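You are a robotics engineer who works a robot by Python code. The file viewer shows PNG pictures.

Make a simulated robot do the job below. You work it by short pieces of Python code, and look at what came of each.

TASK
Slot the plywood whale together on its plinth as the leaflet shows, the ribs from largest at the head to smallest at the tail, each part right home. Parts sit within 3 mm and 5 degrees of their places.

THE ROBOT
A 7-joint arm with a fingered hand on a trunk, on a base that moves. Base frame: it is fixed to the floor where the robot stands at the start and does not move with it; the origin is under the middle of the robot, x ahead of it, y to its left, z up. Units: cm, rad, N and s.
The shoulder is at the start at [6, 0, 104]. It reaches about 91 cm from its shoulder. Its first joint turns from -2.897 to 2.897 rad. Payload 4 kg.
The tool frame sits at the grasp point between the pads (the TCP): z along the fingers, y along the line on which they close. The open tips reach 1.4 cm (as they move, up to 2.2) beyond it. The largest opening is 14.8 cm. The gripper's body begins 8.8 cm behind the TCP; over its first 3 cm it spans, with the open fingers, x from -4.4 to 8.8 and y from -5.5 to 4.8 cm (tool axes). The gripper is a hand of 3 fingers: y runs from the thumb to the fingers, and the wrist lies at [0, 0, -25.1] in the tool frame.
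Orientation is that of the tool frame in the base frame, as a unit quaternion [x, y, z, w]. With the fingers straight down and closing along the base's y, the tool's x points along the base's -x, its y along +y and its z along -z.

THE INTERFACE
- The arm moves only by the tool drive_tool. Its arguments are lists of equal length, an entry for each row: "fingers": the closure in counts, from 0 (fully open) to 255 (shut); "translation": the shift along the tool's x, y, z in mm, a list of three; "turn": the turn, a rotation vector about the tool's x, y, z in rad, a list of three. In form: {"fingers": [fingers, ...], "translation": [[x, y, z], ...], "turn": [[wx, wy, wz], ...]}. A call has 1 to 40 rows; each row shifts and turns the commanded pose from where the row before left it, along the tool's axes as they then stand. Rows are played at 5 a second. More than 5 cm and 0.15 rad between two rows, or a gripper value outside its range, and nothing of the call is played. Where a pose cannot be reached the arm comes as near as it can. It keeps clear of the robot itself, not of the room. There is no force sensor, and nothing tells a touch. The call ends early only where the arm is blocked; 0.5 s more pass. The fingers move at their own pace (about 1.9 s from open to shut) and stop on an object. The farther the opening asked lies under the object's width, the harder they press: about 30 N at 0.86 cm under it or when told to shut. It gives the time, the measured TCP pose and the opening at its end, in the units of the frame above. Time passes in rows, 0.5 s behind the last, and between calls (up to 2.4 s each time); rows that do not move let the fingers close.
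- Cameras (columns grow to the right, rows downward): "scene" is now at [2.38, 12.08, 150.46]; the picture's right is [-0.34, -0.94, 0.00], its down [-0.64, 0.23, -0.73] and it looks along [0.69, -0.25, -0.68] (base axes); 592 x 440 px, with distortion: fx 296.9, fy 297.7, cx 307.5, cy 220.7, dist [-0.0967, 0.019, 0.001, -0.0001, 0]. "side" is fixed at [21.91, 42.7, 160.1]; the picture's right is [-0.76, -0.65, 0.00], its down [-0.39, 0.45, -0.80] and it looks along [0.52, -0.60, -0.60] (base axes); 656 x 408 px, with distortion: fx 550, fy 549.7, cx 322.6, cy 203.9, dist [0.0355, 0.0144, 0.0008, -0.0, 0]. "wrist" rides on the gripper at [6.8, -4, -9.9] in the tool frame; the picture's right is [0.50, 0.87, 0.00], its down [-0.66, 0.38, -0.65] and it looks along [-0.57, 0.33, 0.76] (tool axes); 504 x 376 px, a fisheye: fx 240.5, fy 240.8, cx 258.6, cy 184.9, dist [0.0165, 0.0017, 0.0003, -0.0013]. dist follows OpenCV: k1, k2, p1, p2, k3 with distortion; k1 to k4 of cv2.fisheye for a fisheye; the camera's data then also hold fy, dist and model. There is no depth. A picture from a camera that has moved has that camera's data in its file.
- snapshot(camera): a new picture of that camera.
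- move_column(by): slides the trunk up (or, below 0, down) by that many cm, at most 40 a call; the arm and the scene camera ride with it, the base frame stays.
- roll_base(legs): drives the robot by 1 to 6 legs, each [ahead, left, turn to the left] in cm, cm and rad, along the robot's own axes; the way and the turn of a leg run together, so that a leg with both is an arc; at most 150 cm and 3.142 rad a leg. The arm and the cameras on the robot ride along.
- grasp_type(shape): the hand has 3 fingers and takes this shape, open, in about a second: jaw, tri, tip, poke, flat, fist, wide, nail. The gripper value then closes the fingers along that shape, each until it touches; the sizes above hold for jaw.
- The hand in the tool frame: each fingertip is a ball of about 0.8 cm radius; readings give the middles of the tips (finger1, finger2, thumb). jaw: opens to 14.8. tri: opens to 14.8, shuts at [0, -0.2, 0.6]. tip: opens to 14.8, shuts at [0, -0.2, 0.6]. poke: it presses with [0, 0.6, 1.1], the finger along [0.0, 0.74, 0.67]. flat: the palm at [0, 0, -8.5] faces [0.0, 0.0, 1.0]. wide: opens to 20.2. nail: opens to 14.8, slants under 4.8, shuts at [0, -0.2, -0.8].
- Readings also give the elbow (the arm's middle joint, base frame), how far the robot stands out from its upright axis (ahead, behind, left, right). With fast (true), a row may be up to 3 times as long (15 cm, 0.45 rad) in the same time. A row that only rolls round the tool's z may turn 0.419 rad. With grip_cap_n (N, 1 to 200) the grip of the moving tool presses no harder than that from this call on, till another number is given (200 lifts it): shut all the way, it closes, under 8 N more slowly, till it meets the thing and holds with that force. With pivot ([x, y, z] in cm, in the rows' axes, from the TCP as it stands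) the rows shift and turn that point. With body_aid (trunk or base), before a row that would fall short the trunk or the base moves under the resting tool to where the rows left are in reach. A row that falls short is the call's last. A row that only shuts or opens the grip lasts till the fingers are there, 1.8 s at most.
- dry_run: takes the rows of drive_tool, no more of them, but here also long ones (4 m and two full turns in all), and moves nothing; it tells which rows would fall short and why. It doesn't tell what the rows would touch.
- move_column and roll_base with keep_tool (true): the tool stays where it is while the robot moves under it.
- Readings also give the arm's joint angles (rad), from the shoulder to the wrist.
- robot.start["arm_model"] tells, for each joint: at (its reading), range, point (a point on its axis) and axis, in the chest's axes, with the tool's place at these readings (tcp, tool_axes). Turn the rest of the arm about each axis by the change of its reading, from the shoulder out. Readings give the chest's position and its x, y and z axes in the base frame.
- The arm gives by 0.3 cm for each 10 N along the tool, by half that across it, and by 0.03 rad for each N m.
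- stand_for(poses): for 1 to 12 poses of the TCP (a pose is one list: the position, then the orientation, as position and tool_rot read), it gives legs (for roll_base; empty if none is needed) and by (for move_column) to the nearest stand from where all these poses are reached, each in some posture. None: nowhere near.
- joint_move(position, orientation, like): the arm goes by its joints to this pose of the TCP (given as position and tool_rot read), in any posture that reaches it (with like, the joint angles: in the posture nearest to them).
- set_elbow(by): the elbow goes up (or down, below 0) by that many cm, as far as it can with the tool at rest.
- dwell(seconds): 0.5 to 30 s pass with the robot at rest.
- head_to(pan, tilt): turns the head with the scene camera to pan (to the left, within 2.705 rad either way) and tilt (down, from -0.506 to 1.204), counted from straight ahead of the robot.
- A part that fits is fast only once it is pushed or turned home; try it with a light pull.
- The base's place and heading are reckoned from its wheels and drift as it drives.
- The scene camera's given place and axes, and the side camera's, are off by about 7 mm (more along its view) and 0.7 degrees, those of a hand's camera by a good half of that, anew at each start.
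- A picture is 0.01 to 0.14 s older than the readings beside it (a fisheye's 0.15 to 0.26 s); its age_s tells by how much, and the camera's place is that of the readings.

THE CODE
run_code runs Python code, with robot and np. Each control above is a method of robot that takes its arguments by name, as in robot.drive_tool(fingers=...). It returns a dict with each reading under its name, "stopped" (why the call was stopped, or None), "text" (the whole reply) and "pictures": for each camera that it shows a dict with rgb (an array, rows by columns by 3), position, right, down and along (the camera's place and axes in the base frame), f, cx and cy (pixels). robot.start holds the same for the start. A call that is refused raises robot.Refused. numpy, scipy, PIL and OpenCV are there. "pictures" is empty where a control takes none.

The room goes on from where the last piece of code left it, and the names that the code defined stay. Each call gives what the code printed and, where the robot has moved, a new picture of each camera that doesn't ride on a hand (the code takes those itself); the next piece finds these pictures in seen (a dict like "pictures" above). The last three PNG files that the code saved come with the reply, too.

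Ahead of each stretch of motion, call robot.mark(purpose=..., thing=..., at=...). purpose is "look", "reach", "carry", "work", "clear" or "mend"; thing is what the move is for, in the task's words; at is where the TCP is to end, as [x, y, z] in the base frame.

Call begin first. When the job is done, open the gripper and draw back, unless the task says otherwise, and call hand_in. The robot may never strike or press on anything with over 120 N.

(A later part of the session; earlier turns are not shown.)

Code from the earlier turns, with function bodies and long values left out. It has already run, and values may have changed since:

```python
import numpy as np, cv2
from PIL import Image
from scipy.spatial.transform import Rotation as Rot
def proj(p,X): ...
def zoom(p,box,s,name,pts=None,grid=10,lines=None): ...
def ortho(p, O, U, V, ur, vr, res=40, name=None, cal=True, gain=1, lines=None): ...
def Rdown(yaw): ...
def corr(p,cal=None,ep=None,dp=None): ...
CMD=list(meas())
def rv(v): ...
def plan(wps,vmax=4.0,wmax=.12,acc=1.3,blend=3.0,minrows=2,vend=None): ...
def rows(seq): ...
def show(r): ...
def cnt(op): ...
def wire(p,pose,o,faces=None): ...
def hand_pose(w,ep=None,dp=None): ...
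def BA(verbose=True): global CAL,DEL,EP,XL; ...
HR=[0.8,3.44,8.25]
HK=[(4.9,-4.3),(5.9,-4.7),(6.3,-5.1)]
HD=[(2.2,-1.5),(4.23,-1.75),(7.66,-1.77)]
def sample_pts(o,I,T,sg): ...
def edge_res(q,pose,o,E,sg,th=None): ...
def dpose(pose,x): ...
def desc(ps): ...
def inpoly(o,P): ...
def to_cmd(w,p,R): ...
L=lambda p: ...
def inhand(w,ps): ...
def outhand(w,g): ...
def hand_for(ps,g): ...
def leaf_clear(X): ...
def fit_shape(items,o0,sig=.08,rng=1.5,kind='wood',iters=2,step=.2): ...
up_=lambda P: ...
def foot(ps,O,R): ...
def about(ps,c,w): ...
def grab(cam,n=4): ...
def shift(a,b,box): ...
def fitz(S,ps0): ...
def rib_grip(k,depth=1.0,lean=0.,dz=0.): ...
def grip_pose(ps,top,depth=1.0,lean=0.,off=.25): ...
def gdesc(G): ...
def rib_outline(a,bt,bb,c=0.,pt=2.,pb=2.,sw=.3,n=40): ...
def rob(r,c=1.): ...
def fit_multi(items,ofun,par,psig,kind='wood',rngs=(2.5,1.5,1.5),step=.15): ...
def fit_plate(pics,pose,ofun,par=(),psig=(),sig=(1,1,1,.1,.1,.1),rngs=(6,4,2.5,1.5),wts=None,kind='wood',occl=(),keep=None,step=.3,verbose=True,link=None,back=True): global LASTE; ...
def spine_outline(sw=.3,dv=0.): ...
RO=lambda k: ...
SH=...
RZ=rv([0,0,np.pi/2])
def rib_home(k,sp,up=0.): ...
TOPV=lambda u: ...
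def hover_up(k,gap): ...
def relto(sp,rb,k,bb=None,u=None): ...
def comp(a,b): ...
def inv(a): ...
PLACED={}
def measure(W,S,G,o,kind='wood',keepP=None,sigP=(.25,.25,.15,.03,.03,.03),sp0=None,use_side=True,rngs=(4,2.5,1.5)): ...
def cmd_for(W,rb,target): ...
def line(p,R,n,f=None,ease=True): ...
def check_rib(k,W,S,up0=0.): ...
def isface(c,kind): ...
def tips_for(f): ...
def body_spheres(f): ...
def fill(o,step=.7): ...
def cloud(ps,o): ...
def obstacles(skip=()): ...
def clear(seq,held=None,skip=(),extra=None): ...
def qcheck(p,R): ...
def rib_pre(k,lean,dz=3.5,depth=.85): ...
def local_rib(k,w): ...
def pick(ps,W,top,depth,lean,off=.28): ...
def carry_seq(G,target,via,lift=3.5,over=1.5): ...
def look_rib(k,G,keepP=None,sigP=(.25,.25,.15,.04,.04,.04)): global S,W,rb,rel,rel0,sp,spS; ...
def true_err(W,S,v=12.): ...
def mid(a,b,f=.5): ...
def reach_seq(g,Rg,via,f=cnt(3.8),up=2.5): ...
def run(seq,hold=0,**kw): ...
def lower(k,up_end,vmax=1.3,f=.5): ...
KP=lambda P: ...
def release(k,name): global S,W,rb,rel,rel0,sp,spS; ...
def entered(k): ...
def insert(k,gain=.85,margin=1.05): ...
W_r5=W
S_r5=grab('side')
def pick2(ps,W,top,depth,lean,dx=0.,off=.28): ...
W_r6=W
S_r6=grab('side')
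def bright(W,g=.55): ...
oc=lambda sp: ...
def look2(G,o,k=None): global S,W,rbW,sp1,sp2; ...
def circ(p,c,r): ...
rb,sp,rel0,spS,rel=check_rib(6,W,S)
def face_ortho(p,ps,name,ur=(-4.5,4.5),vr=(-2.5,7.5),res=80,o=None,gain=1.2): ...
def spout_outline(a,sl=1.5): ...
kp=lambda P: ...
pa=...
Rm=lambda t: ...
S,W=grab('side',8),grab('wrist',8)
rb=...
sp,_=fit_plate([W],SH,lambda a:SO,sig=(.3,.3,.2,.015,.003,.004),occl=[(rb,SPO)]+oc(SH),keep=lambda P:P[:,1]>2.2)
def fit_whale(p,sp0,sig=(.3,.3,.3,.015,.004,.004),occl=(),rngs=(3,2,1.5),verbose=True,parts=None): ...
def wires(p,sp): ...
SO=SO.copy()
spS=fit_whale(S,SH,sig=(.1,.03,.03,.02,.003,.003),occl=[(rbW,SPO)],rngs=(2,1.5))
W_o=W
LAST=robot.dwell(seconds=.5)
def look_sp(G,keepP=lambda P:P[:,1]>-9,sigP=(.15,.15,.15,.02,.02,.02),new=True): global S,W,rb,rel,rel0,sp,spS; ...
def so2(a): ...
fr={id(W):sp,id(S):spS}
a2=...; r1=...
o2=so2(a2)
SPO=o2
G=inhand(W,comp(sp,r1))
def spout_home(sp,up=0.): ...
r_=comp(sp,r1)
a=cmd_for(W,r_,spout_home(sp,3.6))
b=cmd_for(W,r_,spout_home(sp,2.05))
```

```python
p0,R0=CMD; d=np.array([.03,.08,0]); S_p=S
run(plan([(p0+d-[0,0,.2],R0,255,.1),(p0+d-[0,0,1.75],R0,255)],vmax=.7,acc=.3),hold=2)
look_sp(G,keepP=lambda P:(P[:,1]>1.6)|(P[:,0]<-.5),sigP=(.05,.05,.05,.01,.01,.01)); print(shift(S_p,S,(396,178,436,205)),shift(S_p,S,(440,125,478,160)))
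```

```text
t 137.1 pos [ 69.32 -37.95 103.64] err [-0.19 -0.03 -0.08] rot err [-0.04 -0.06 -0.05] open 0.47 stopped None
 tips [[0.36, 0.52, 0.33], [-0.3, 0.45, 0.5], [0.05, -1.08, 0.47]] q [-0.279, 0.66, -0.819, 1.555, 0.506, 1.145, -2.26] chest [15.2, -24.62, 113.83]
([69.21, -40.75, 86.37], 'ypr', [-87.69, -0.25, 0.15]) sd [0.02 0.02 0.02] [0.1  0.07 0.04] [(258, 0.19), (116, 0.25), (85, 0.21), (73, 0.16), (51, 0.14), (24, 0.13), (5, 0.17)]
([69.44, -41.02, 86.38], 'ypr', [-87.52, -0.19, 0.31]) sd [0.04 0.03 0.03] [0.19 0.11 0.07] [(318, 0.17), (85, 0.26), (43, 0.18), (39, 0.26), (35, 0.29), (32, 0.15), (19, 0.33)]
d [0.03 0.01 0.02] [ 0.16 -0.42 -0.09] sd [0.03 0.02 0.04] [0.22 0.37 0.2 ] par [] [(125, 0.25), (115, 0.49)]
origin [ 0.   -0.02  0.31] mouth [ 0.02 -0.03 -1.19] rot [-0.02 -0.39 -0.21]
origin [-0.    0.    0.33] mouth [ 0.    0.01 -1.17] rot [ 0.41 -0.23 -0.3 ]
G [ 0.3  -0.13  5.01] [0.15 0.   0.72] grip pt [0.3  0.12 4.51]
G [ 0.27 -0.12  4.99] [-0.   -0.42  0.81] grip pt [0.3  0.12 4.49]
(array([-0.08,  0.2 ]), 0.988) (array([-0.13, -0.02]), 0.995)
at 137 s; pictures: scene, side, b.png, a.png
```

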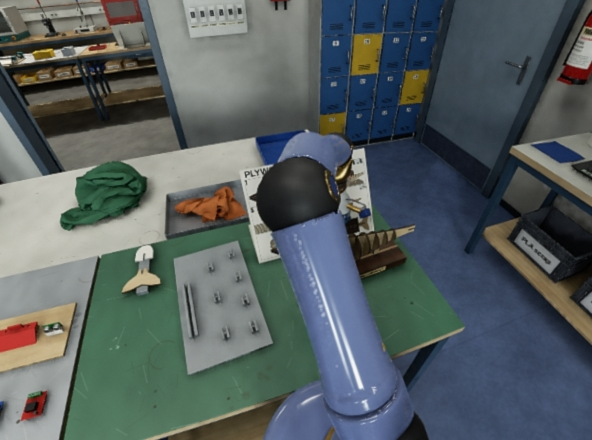

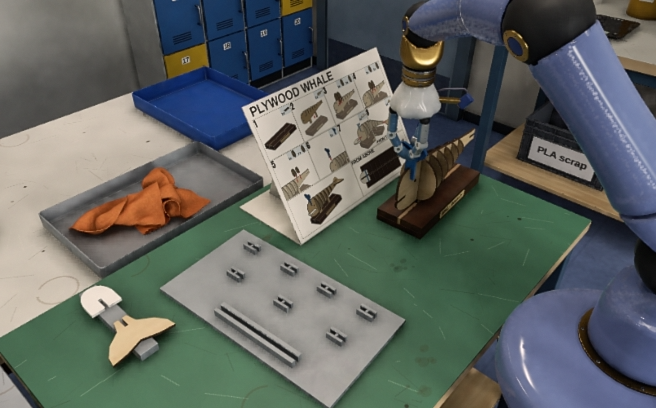

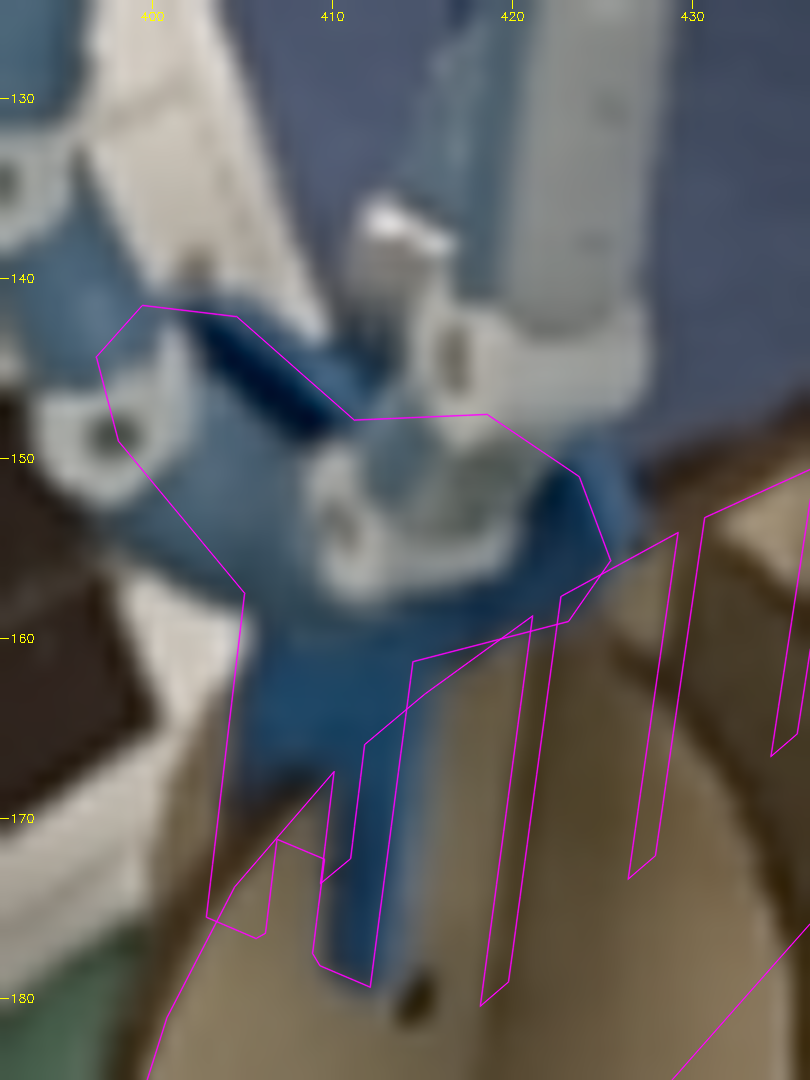

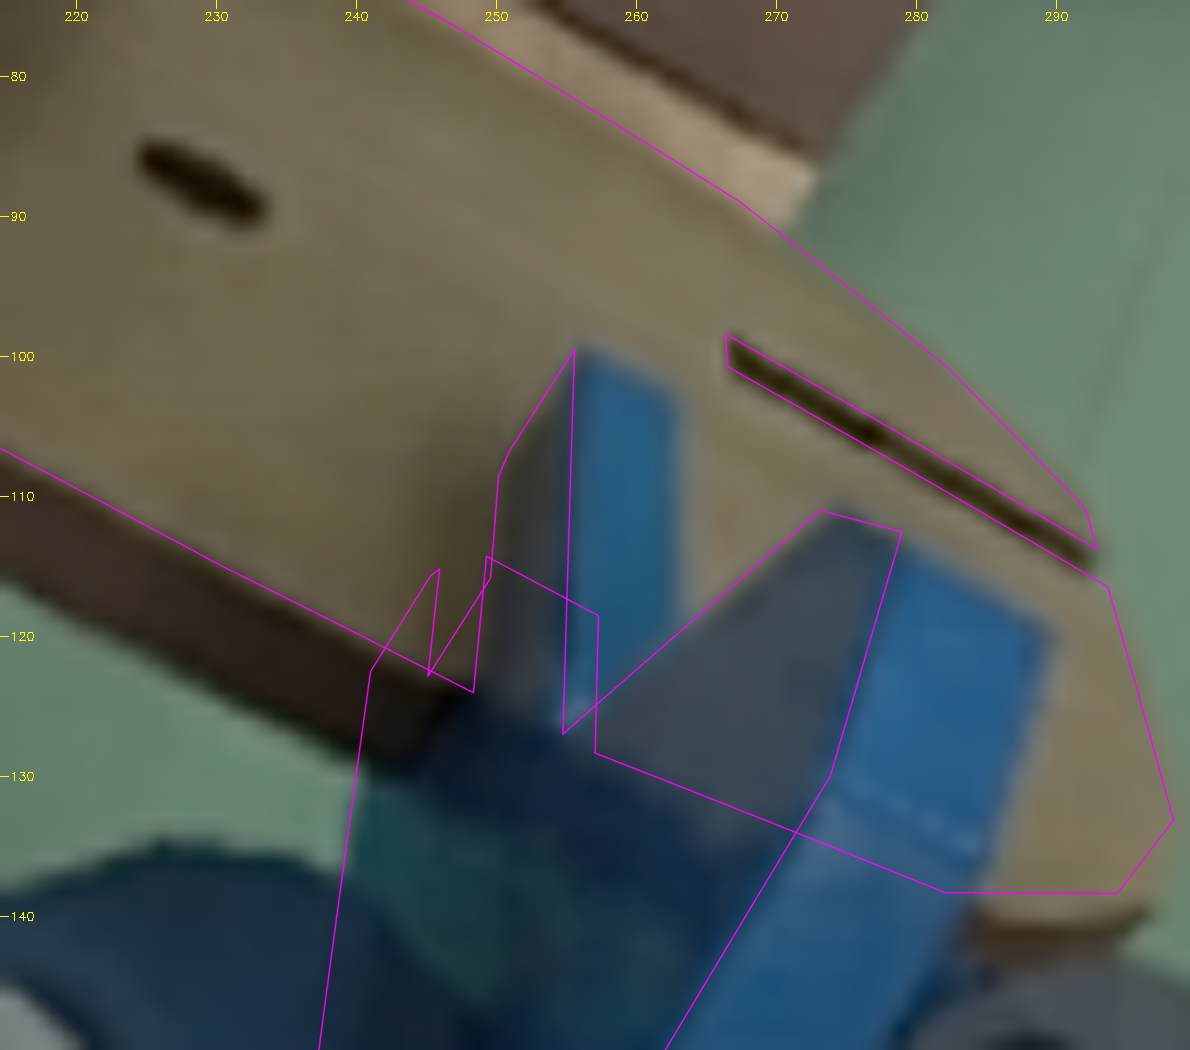

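```python
robot.mark(purpose='clear',thing='spout',at=(CMD[0]+[0,0,.6]).tolist())
p0,R0=CMD
run([(p0,R0,cnt(3.0)),(p0+[0,0,.1],R0,cnt(3.6)),(p0+[0,0,.3],R0,cnt(4.2)),(p0+[0,0,.6],R0,cnt(4.2))],hold=1)
S,W=grab('side',8),grab('wrist',8)
look_sp(inhand(W,spout_home(sp)),keepP=lambda P:(P[:,1]>1.6)|(P[:,0]<-.5),sigP=(.15,.15,.3,.02,.02,.02),new=False)
zoom(bright(W,.7),(190,60,320,210),8,'c.png',lines=wire(W,spout_home(sp),SPO))
```

```text
t 139.4 pos [ 69.5  -38.02 104.34] err [-0.01 -0.1   0.02] rot err [-0.15 -0.06 -0.05] open 4.17 stopped None
 tips [[2.49, 1.42, 0.67], [-2.55, 1.47, 0.54], [-0.02, -2.86, 0.62]] q [-0.279, 0.651, -0.822, 1.545, 0.497, 1.159, -2.253] chest [15.19, -24.61, 113.83]
([69.28, -40.78, 86.58], 'ypr', [-87.68, -0.33, -0.21]) sd [0.02 0.02 0.02] [0.11 0.08 0.04] [(239, 0.17), (109, 0.21), (84, 0.22), (66, 0.13), (50, 0.17), (25, 0.14), (7, 0.09)]
([69.44, -41.02, 86.37], 'ypr', [-87.52, -0.2, 0.1]) sd [0.04 0.03 0.03] [0.2  0.11 0.07] [(315, 0.16), (83, 0.29), (49, 0.14), (36, 0.15), (30, 0.23), (31, 0.18), (19, 0.3)]
d [-0.11 -0.07  0.24] [ 0.14 -0.02  0.1 ] sd [0.03 0.02 0.04] [0.21 0.37 0.2 ] par [] [(150, 0.35), (117, 0.23)]
origin [-0.07  0.08 -0.14] mouth [-0.05  0.09 -1.64] rot [ 0.45 -0.56  0.05]
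origin [-0.   -0.03  0.1 ] mouth [ 0.01 -0.02 -1.4 ] rot [ 0.47 -0.43  0.16]
G [ 0.21 -0.07  5.92] [ 0.3  -0.09  0.44] grip pt [0.22 0.05 5.42]
G [ 0.32 -0.14  5.68] [ 0.17 -0.11  0.33] grip pt [0.33 0.13 5.18]
at 139 s; pictures: scene, side, b.png, a.png, c.png
```

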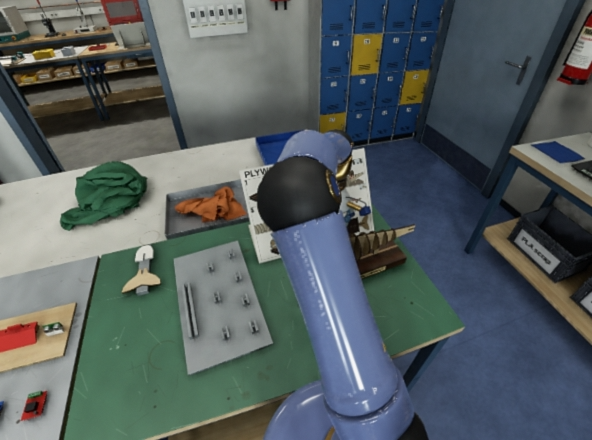

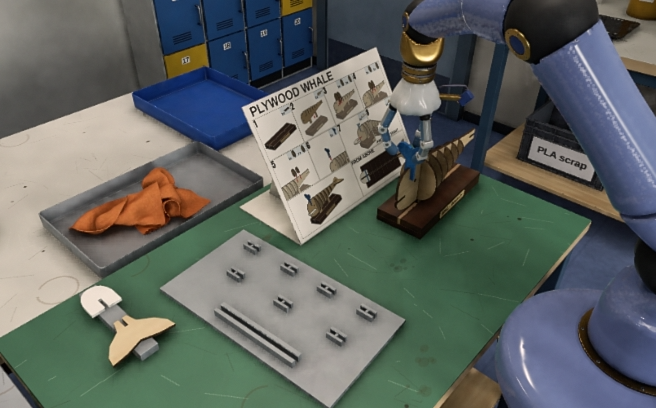

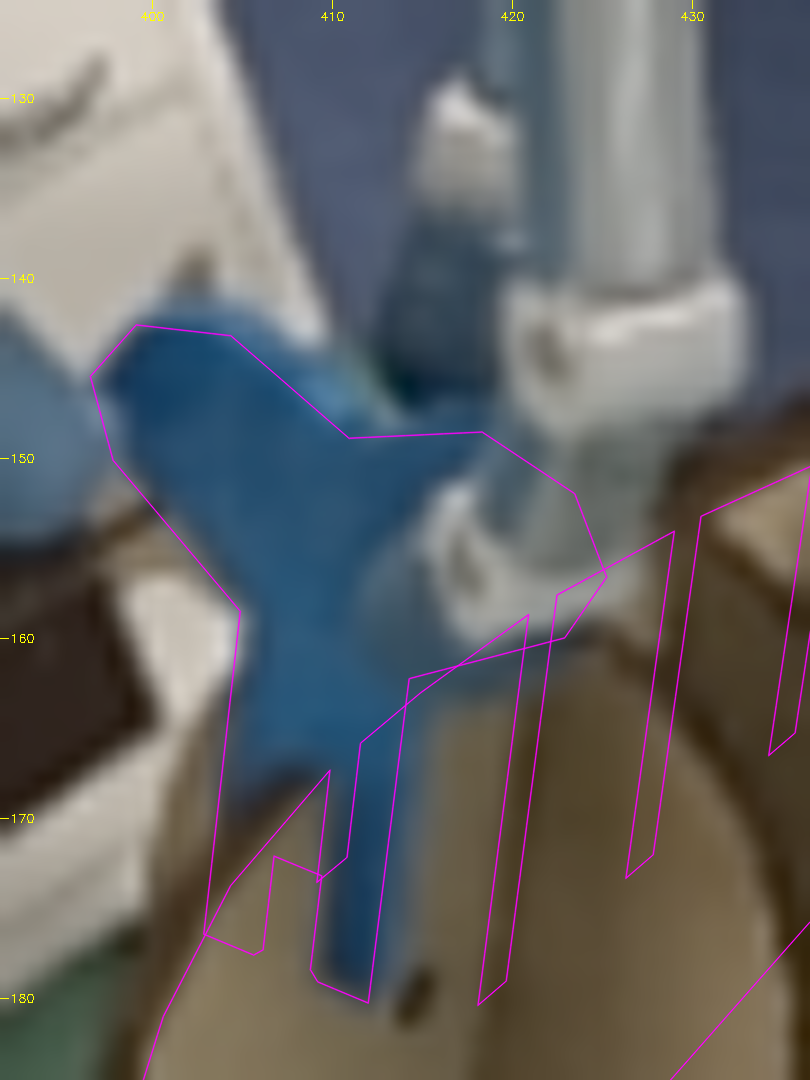

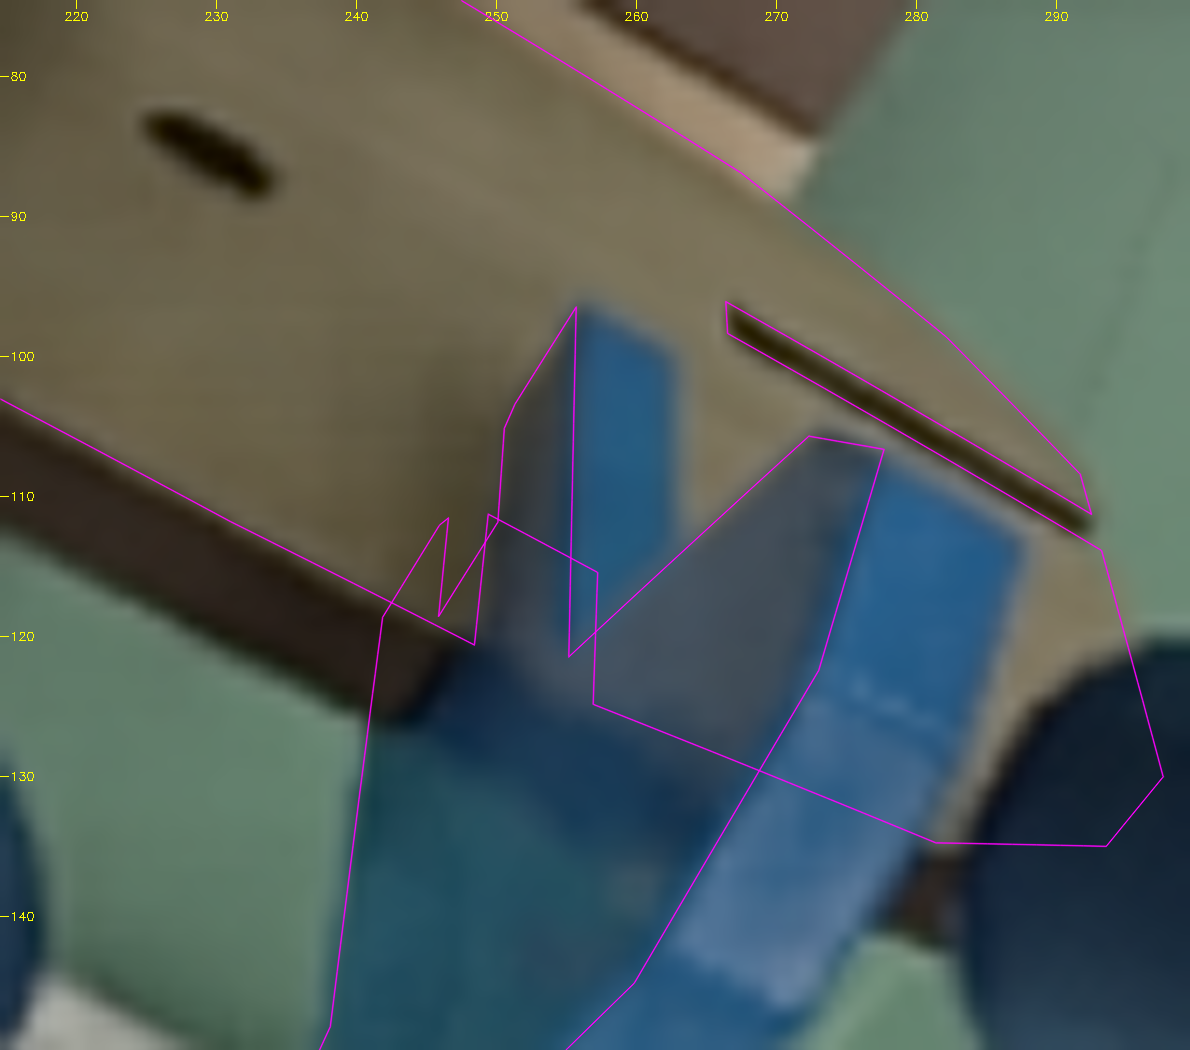

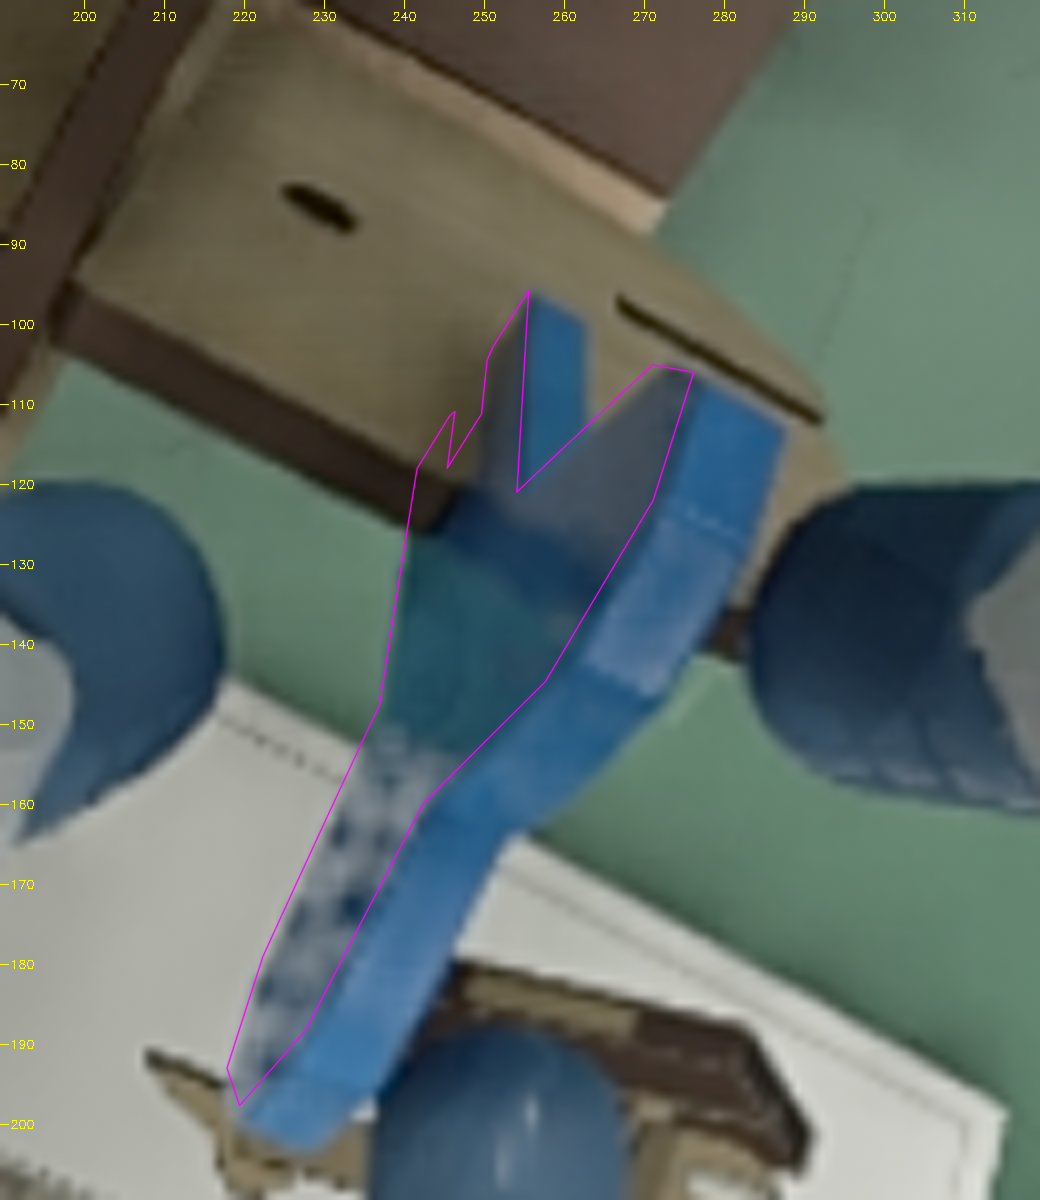

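```python
PLACED['spout']=([np.array([-2.6,0,12.1]),RZ.copy()],SPO)
C=grab('scene',8); S_j=S; C_j=C
def top(p,z=86.96,xr=(78,104),yr=(9,26),res=40,lines=None,gain=1.1): return ortho(p,[0,0,z],[1,0,0],[0,1,0],xr,yr,res,None,gain=gain,lines=lines)
Image.fromarray(np.vstack([top(S),top(C)])).save('a.png')
Image.fromarray(np.vstack([top(W_r5),top(W_r6)])).save('b.png')
zoom(S,(70,275,190,375),11,'c.png')
```

```text
at 139 s; pictures: a.png, b.png, c.png
```

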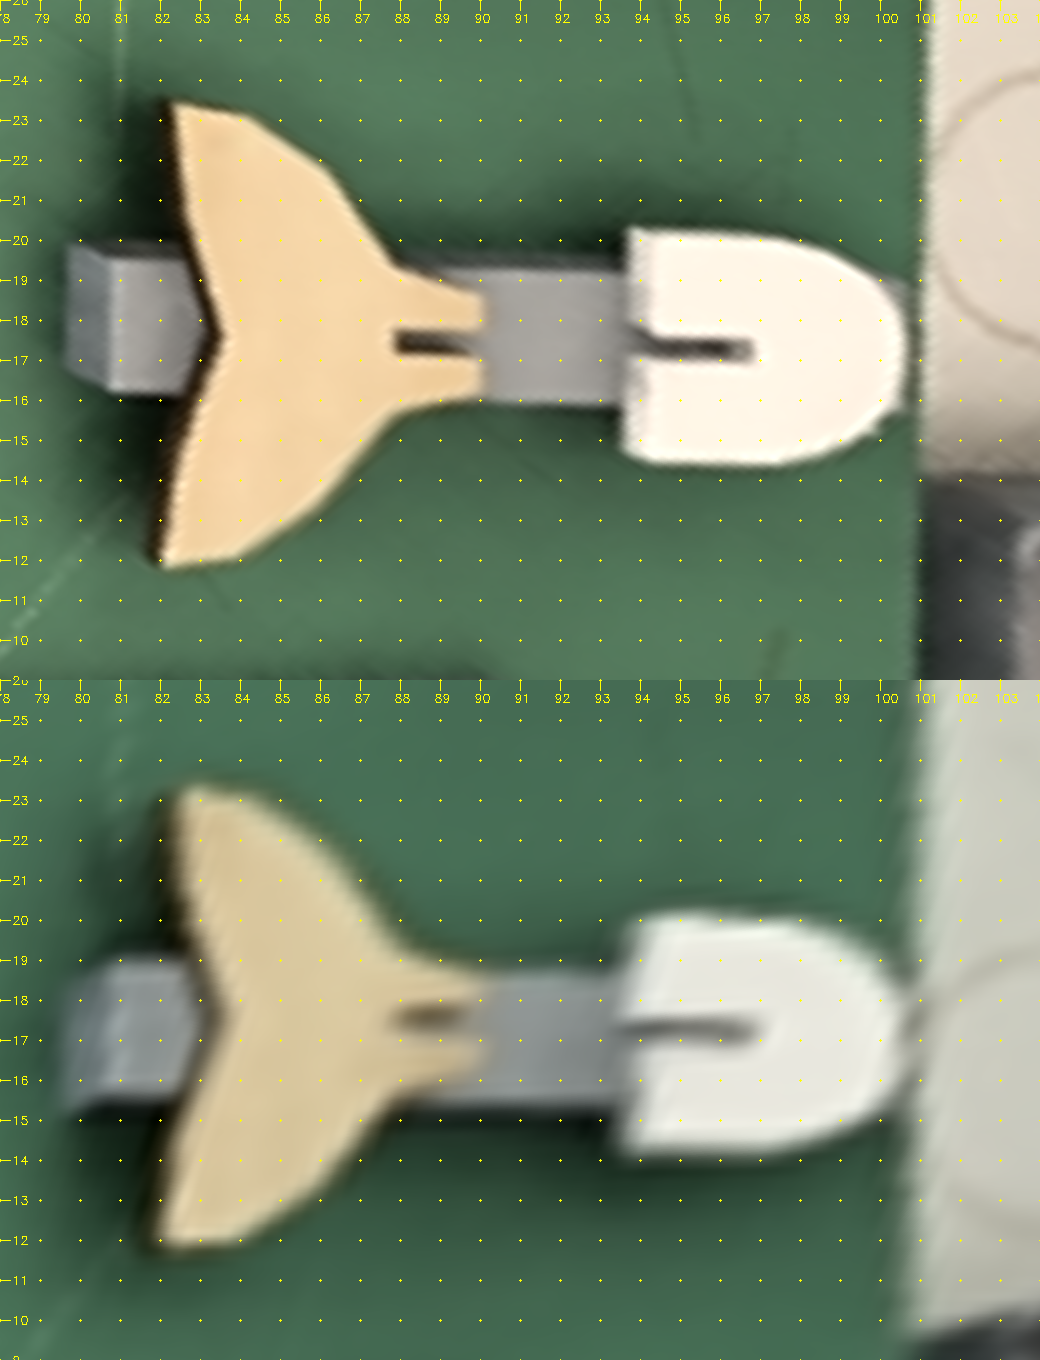

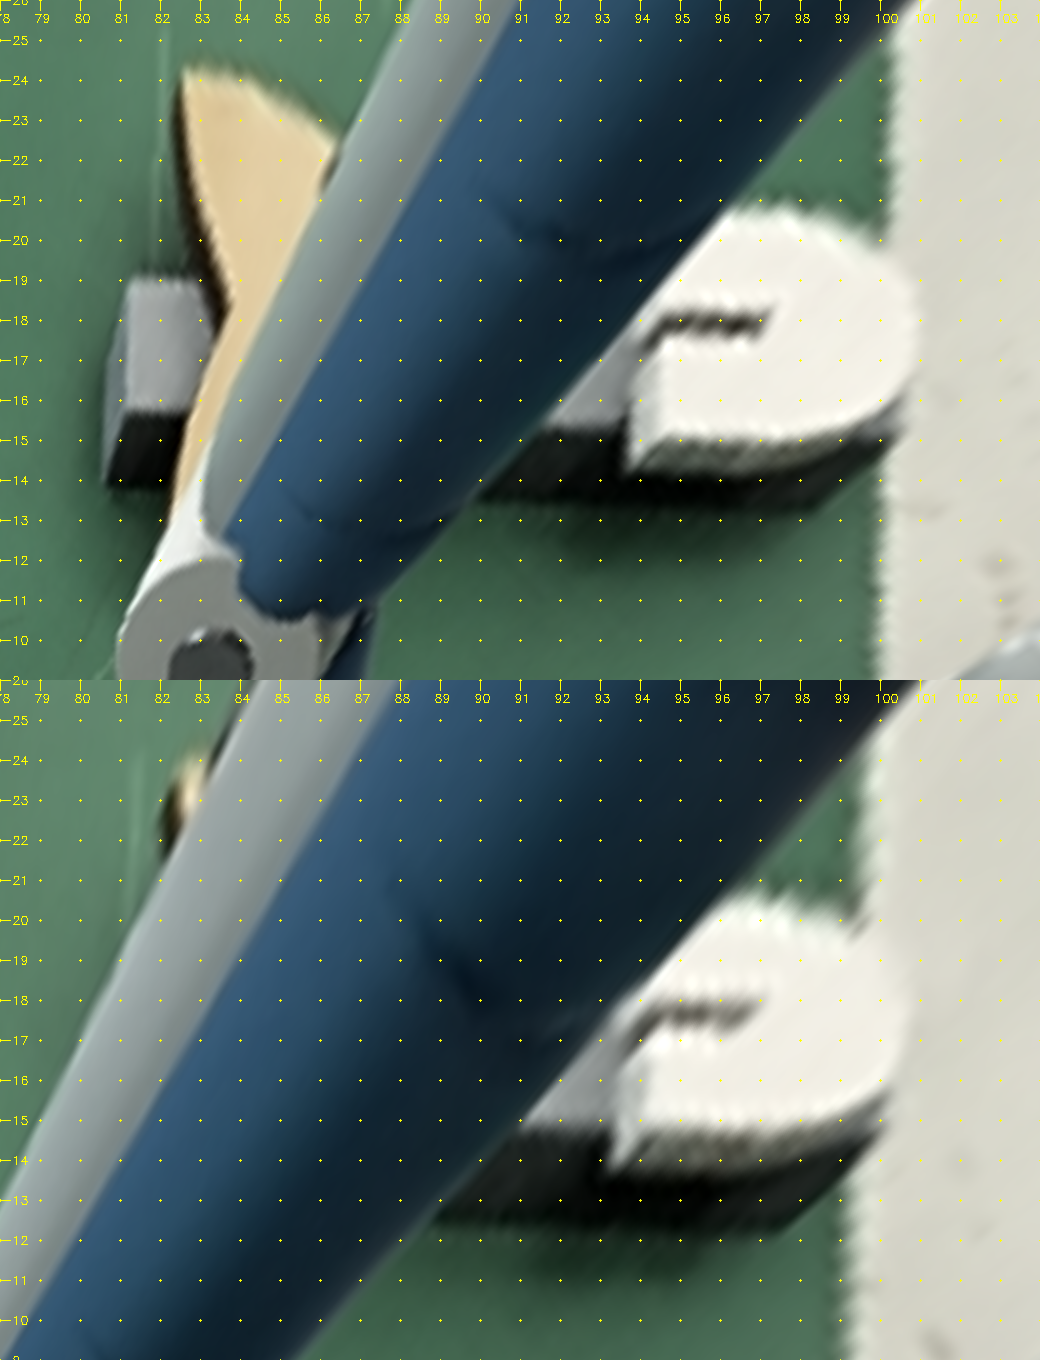

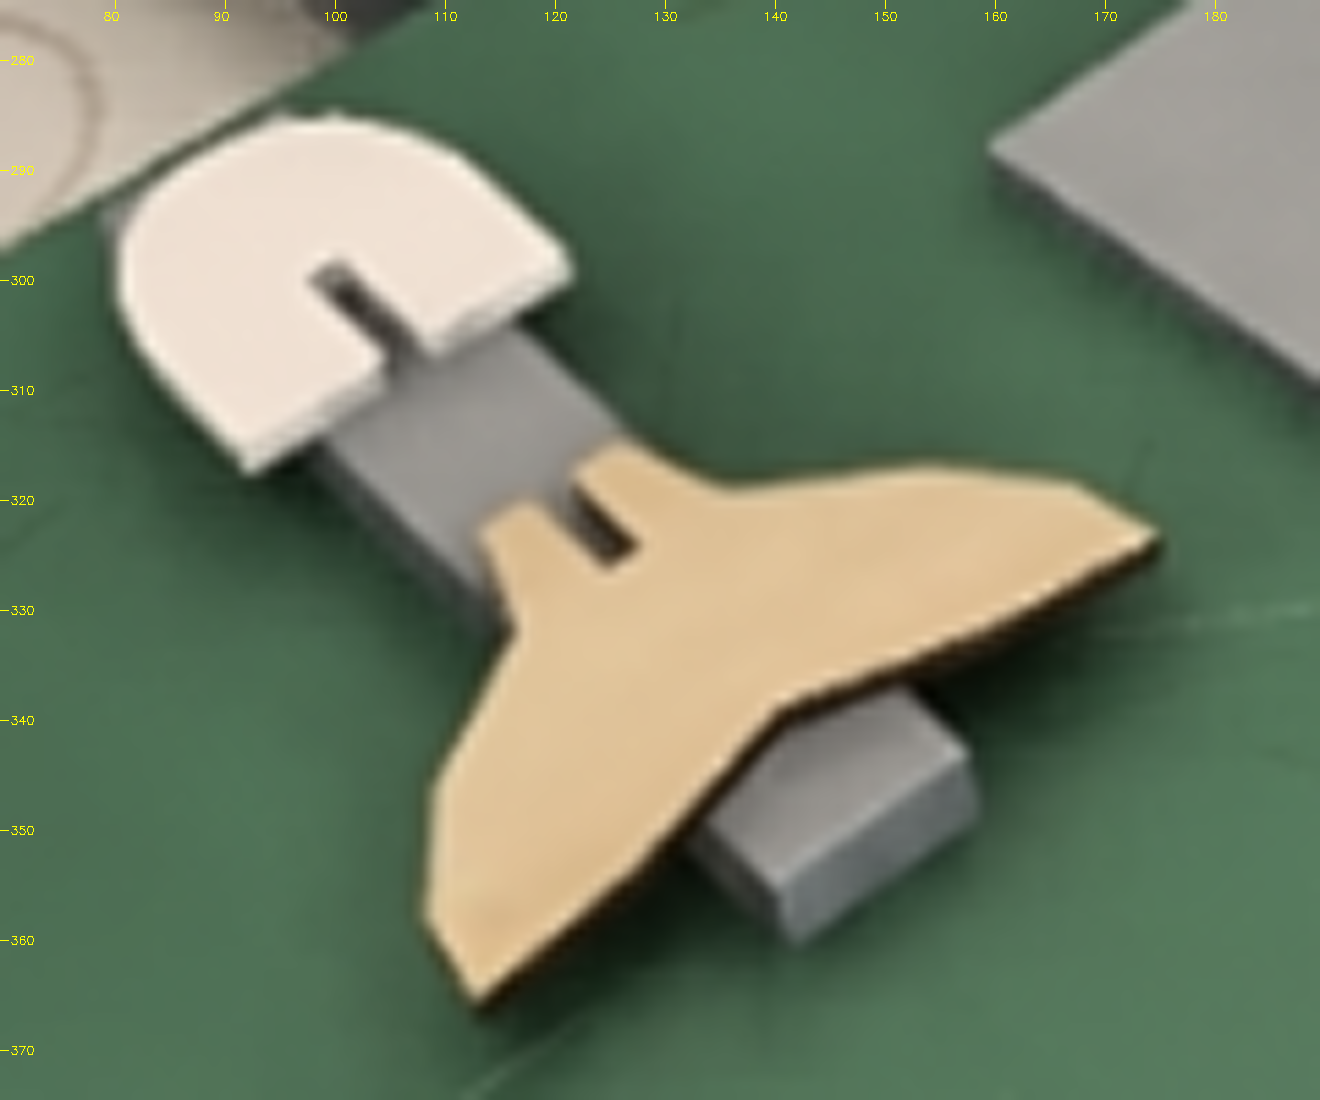

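```python
O=XL['leafBL']; U=XL['leafBR']-O; V=XL['leafTL']-O; V-=U*(V@U)/(U@U); LU,LV=np.linalg.norm(U),np.linalg.norm(V); print(LU,LV)
best=[]
for n_,p_ in list(globals().items()):
    if isinstance(p_,dict) and 'rgbf' in p_ and 'name' in p_ and 'ep' in p_:
        q=corr(p_); c=O+.75*U+.5*V; uv=proj(q,c)[0]; d=np.linalg.norm(q['position']-c)
        if 20<uv[0]<p_['rgb'].shape[1]-20 and 20<uv[1]<p_['rgb'].shape[0]-20: best.append((round(d/p_['f']*100,1),n_,uv.round()))
print(sorted(best,key=lambda t:t[0])[:14])
ortho(S_r5,O,U/LU,V/LV,(0,LU),(0,LV),30,'a.png',gain=1.2)
zoom(W,(0,150,504,376),3,'b.png')
```

```text
41.9991250285804 30.15901364875619
[(np.float64(10.4), 'W8', array([422., 258.])), (np.float64(10.4), 'W10', array([423., 259.])), (np.float64(10.4), 'W11', array([421., 259.])), (np.float64(10.5), 'W7', array([419., 253.])), (np.float64(10.5), 'W9', array([420., 255.])), (np.float64(10.8), 'w', array([414., 241.])), (np.float64(10.8), 'W6', array([414., 241.])), (np.float64(11.3), 'W5', array([403., 227.])), (np.float64(12.4), 'W17', array([103., 233.])), (np.float64(12.4), 'W18', array([104., 233.])), (np.float64(12.6), 'W_a', array([233., 298.])), (np.float64(12.6), 'W_b', array([232., 297.])), (np.float64(12.6), 'W_c', array([232., 297.])), (np.float64(13.1), 'W16', array([114., 210.]))]
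at 139 s; pictures: a.png, b.png
```

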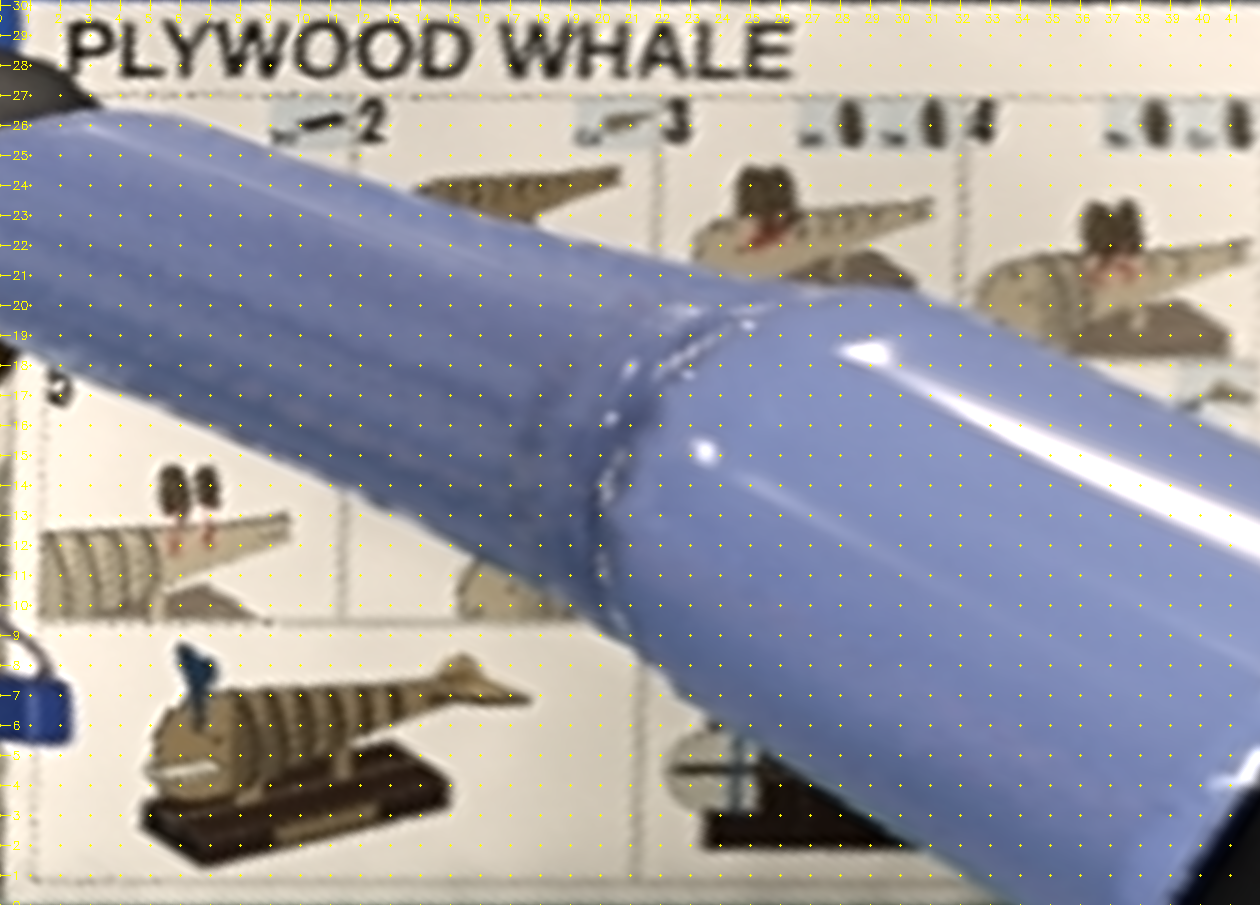

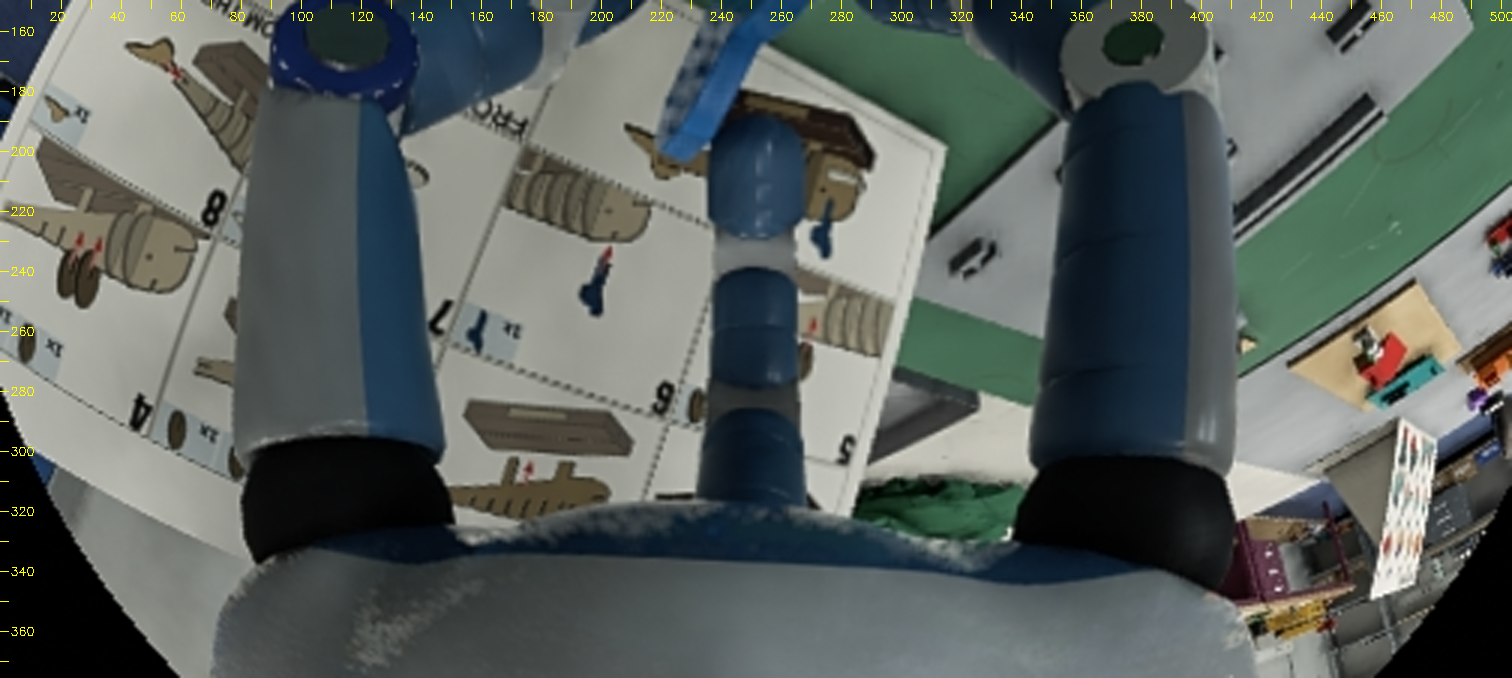

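```python
AMd=robot.start['arm_model']; print({k_:v for k_,v in AMd.items() if k_!='joints'}); 
for j in AMd.get('joints',[]): print(j)
def dr(poses,f=128):
    return robot.dry_run(**rows([(np.array(p,float),R,f) for p,R in poses]))
def leanR(lean,yaw=0.,az=0.): 
    ax=np.array([-np.sin(np.radians(az)),np.cos(np.radians(az)),0]); return rv(-np.radians(lean)*ax)@Rdown(np.radians(yaw))
shx=15.06+6
for D in (63,66,73.5):
    for lean in (0,5,10,15,20,25,30):
        if D>70 and lean<15: continue
        if D<70 and lean>15: continue
        R=leanR(lean); r=dr([(CMD[0]+[0,0,8],CMD[1]),([shx+55,-24.8,100],R),([shx+D,-24.8,87.3],R)])
        wr=np.array([D,0,87.3-114])-25.1*R[:,2]
        print(D,lean,'wrist dist',round(np.linalg.norm(wr),1),r['text'][:230].replace('\n',' | '))
```

```text
{'at': [-0.68853, -0.15307, -1.12486, 1.78128, -0.13928, 1.42855, -1.98252], 'range': [[-2.86234, 2.86234], [-1.46608, 2.05949], [-2.56563, 2.56563], [0.03491, 2.56563], [-2.86234, 2.86234], [-2.00713, 2.00713], [-3.00197, 3.00197]], 'point': [[6.0, 0.0, -16.17], [6.0, 0.0, 0.02], [4.81, -0.98, 10.0], [5.33, -4.82, 33.53], [14.99, -9.59, 35.63], [34.94, -18.3, 32.51], [34.93, -18.3, 25.51]], 'axis': [[0.0, 0.0, -1.0], [-0.6354, 0.7722, 0.0], [-0.1177, -0.0969, 0.9883], [0.4144, 0.8996, 0.1376], [0.9071, -0.3962, -0.1421], [0.4002, 0.9164, 0.0001], [-0.0003, 0.0003, -1.0]], 'slides': [False, False, False, False, False, False, False], 'tcp': [34.93, -18.29, 7.44], 'tool_axes': [[-1.0, 0.0, 0.0003], [0.0, 1.0, 0.0003], [-0.0003, 0.0003, -1.0]]}
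63 0 wrist dist 63.0 every row is in reach | fingertips at the last pose, as now bent (base frame): [[81.5, -23.5, 86.8], [86.5, -23.3, 86.8], [84.0, -27.7, 86.8]]
63 5 wrist dist 60.8 every row is in reach | fingertips at the last pose, as now bent (base frame): [[81.6, -23.5, 86.5], [86.6, -23.3, 87.0], [84.1, -27.7, 86.8]]
63 10 wrist dist 58.7 every row is in reach | fingertips at the last pose, as now bent (base frame): [[81.7, -23.5, 86.3], [86.6, -23.3, 87.2], [84.1, -27.7, 86.8]]
63 15 wrist dist 56.6 every row is in reach | fingertips at the last pose, as now bent (base frame): [[81.8, -23.5, 86.1], [86.6, -23.3, 87.4], [84.2, -27.7, 86.8]]
66 0 wrist dist 66.0 every row is in reach | fingertips at the last pose, as now bent (base frame): [[84.5, -23.4, 86.8], [89.5, -23.3, 86.8], [87.0, -27.7, 86.8]]
66 5 wrist dist 63.8 every row is in reach | fingertips at the last pose, as now bent (base frame): [[84.6, -23.4, 86.5], [89.6, -23.3, 87.0], [87.1, -27.7, 86.8]]
66 10 wrist dist 61.7 every row is in reach | fingertips at the last pose, as now bent (base frame): [[84.7, -23.4, 86.3], [89.6, -23.3, 87.2], [87.1, -27.7, 86.8]]
66 15 wrist dist 59.6 every row is in reach | fingertips at the last pose, as now bent (base frame): [[84.8, -23.4, 86.1], [89.6, -23.3, 87.4], [87.2, -27.7, 86.8]]
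73.5 15 wrist dist 67.0 would fall short: row 3 (row 3: the arm is stretched; short by 0.6 cm and 0.0 rad; no clear posture reaches the last pose from here; it does with the base 10.0 cm ahead and 0.0 to the left; it does with the tool turned by [0.0, -0
73.5 20 wrist dist 65.0 every row is in reach | fingertips at the last pose, as now bent (base frame): [[92.4, -23.4, 85.9], [97.1, -23.3, 87.7], [94.7, -27.7, 86.8]]
73.5 25 wrist dist 63.0 every row is in reach | fingertips at the last pose, as now bent (base frame): [[92.5, -23.4, 85.8], [97.0, -23.3, 87.9], [94.8, -27.7, 86.8]]
73.5 30 wrist dist 61.2 every row is in reach | fingertips at the last pose, as now bent (base frame): [[92.6, -23.4, 85.6], [97.0, -23.3, 88.1], [94.8, -27.7, 86.8]]
at 139 s; pictures: scene, side
```

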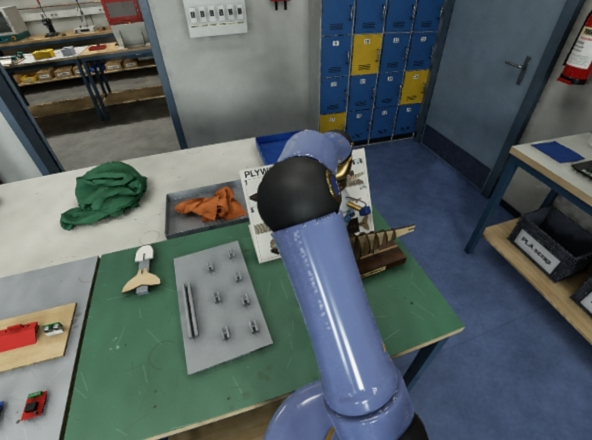

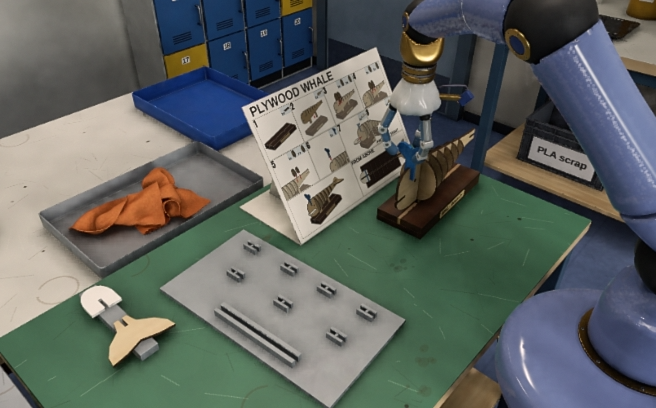

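```python
def tipsW(w): t,R=hand_pose(w); return w['tips']@R.T+t
TT=tipsW(W); off=spS[0]+spS[1]@[-2.6,0,12]-(sp[0]+sp[1]@[-2.6,0,12]); print(off,W['tips'])
zoom(bright(W_r6,.7),(160,100,350,235),7,'a.png',lines=[circ(W_r6,c,r) for c in tipsW(W_r6) for r in (.8,1.0)])
zoom(bright(S_r6,.7),(250,205,320,280),14,'b.png',lines=[circ(S_r6,c-[-.13,.38,0],r) for c in tipsW(W_r6) for r in (.8,)])
zoom(bright(S_r5,.7),(190,205,260,280),14,'c.png',lines=[circ(S_r5,c-[.07,.39,.1],r) for c in tipsW(W_r5) for r in (.8,)])
print(HR,HK,HD)
```

```text
[ 0.09 -0.28 -0.19] [[ 2.49  1.42  0.67]
 [-2.55  1.47  0.54]
 [-0.02 -2.86  0.62]]
[1.0, 3.44, 8.25] [(4.7, -4.2), (5.9, -4.7), (6.3, -5.1)] [(2.2, -1.5), (4.23, -1.75), (7.66, -1.77)]
at 139 s; pictures: a.png, b.png, c.png
```

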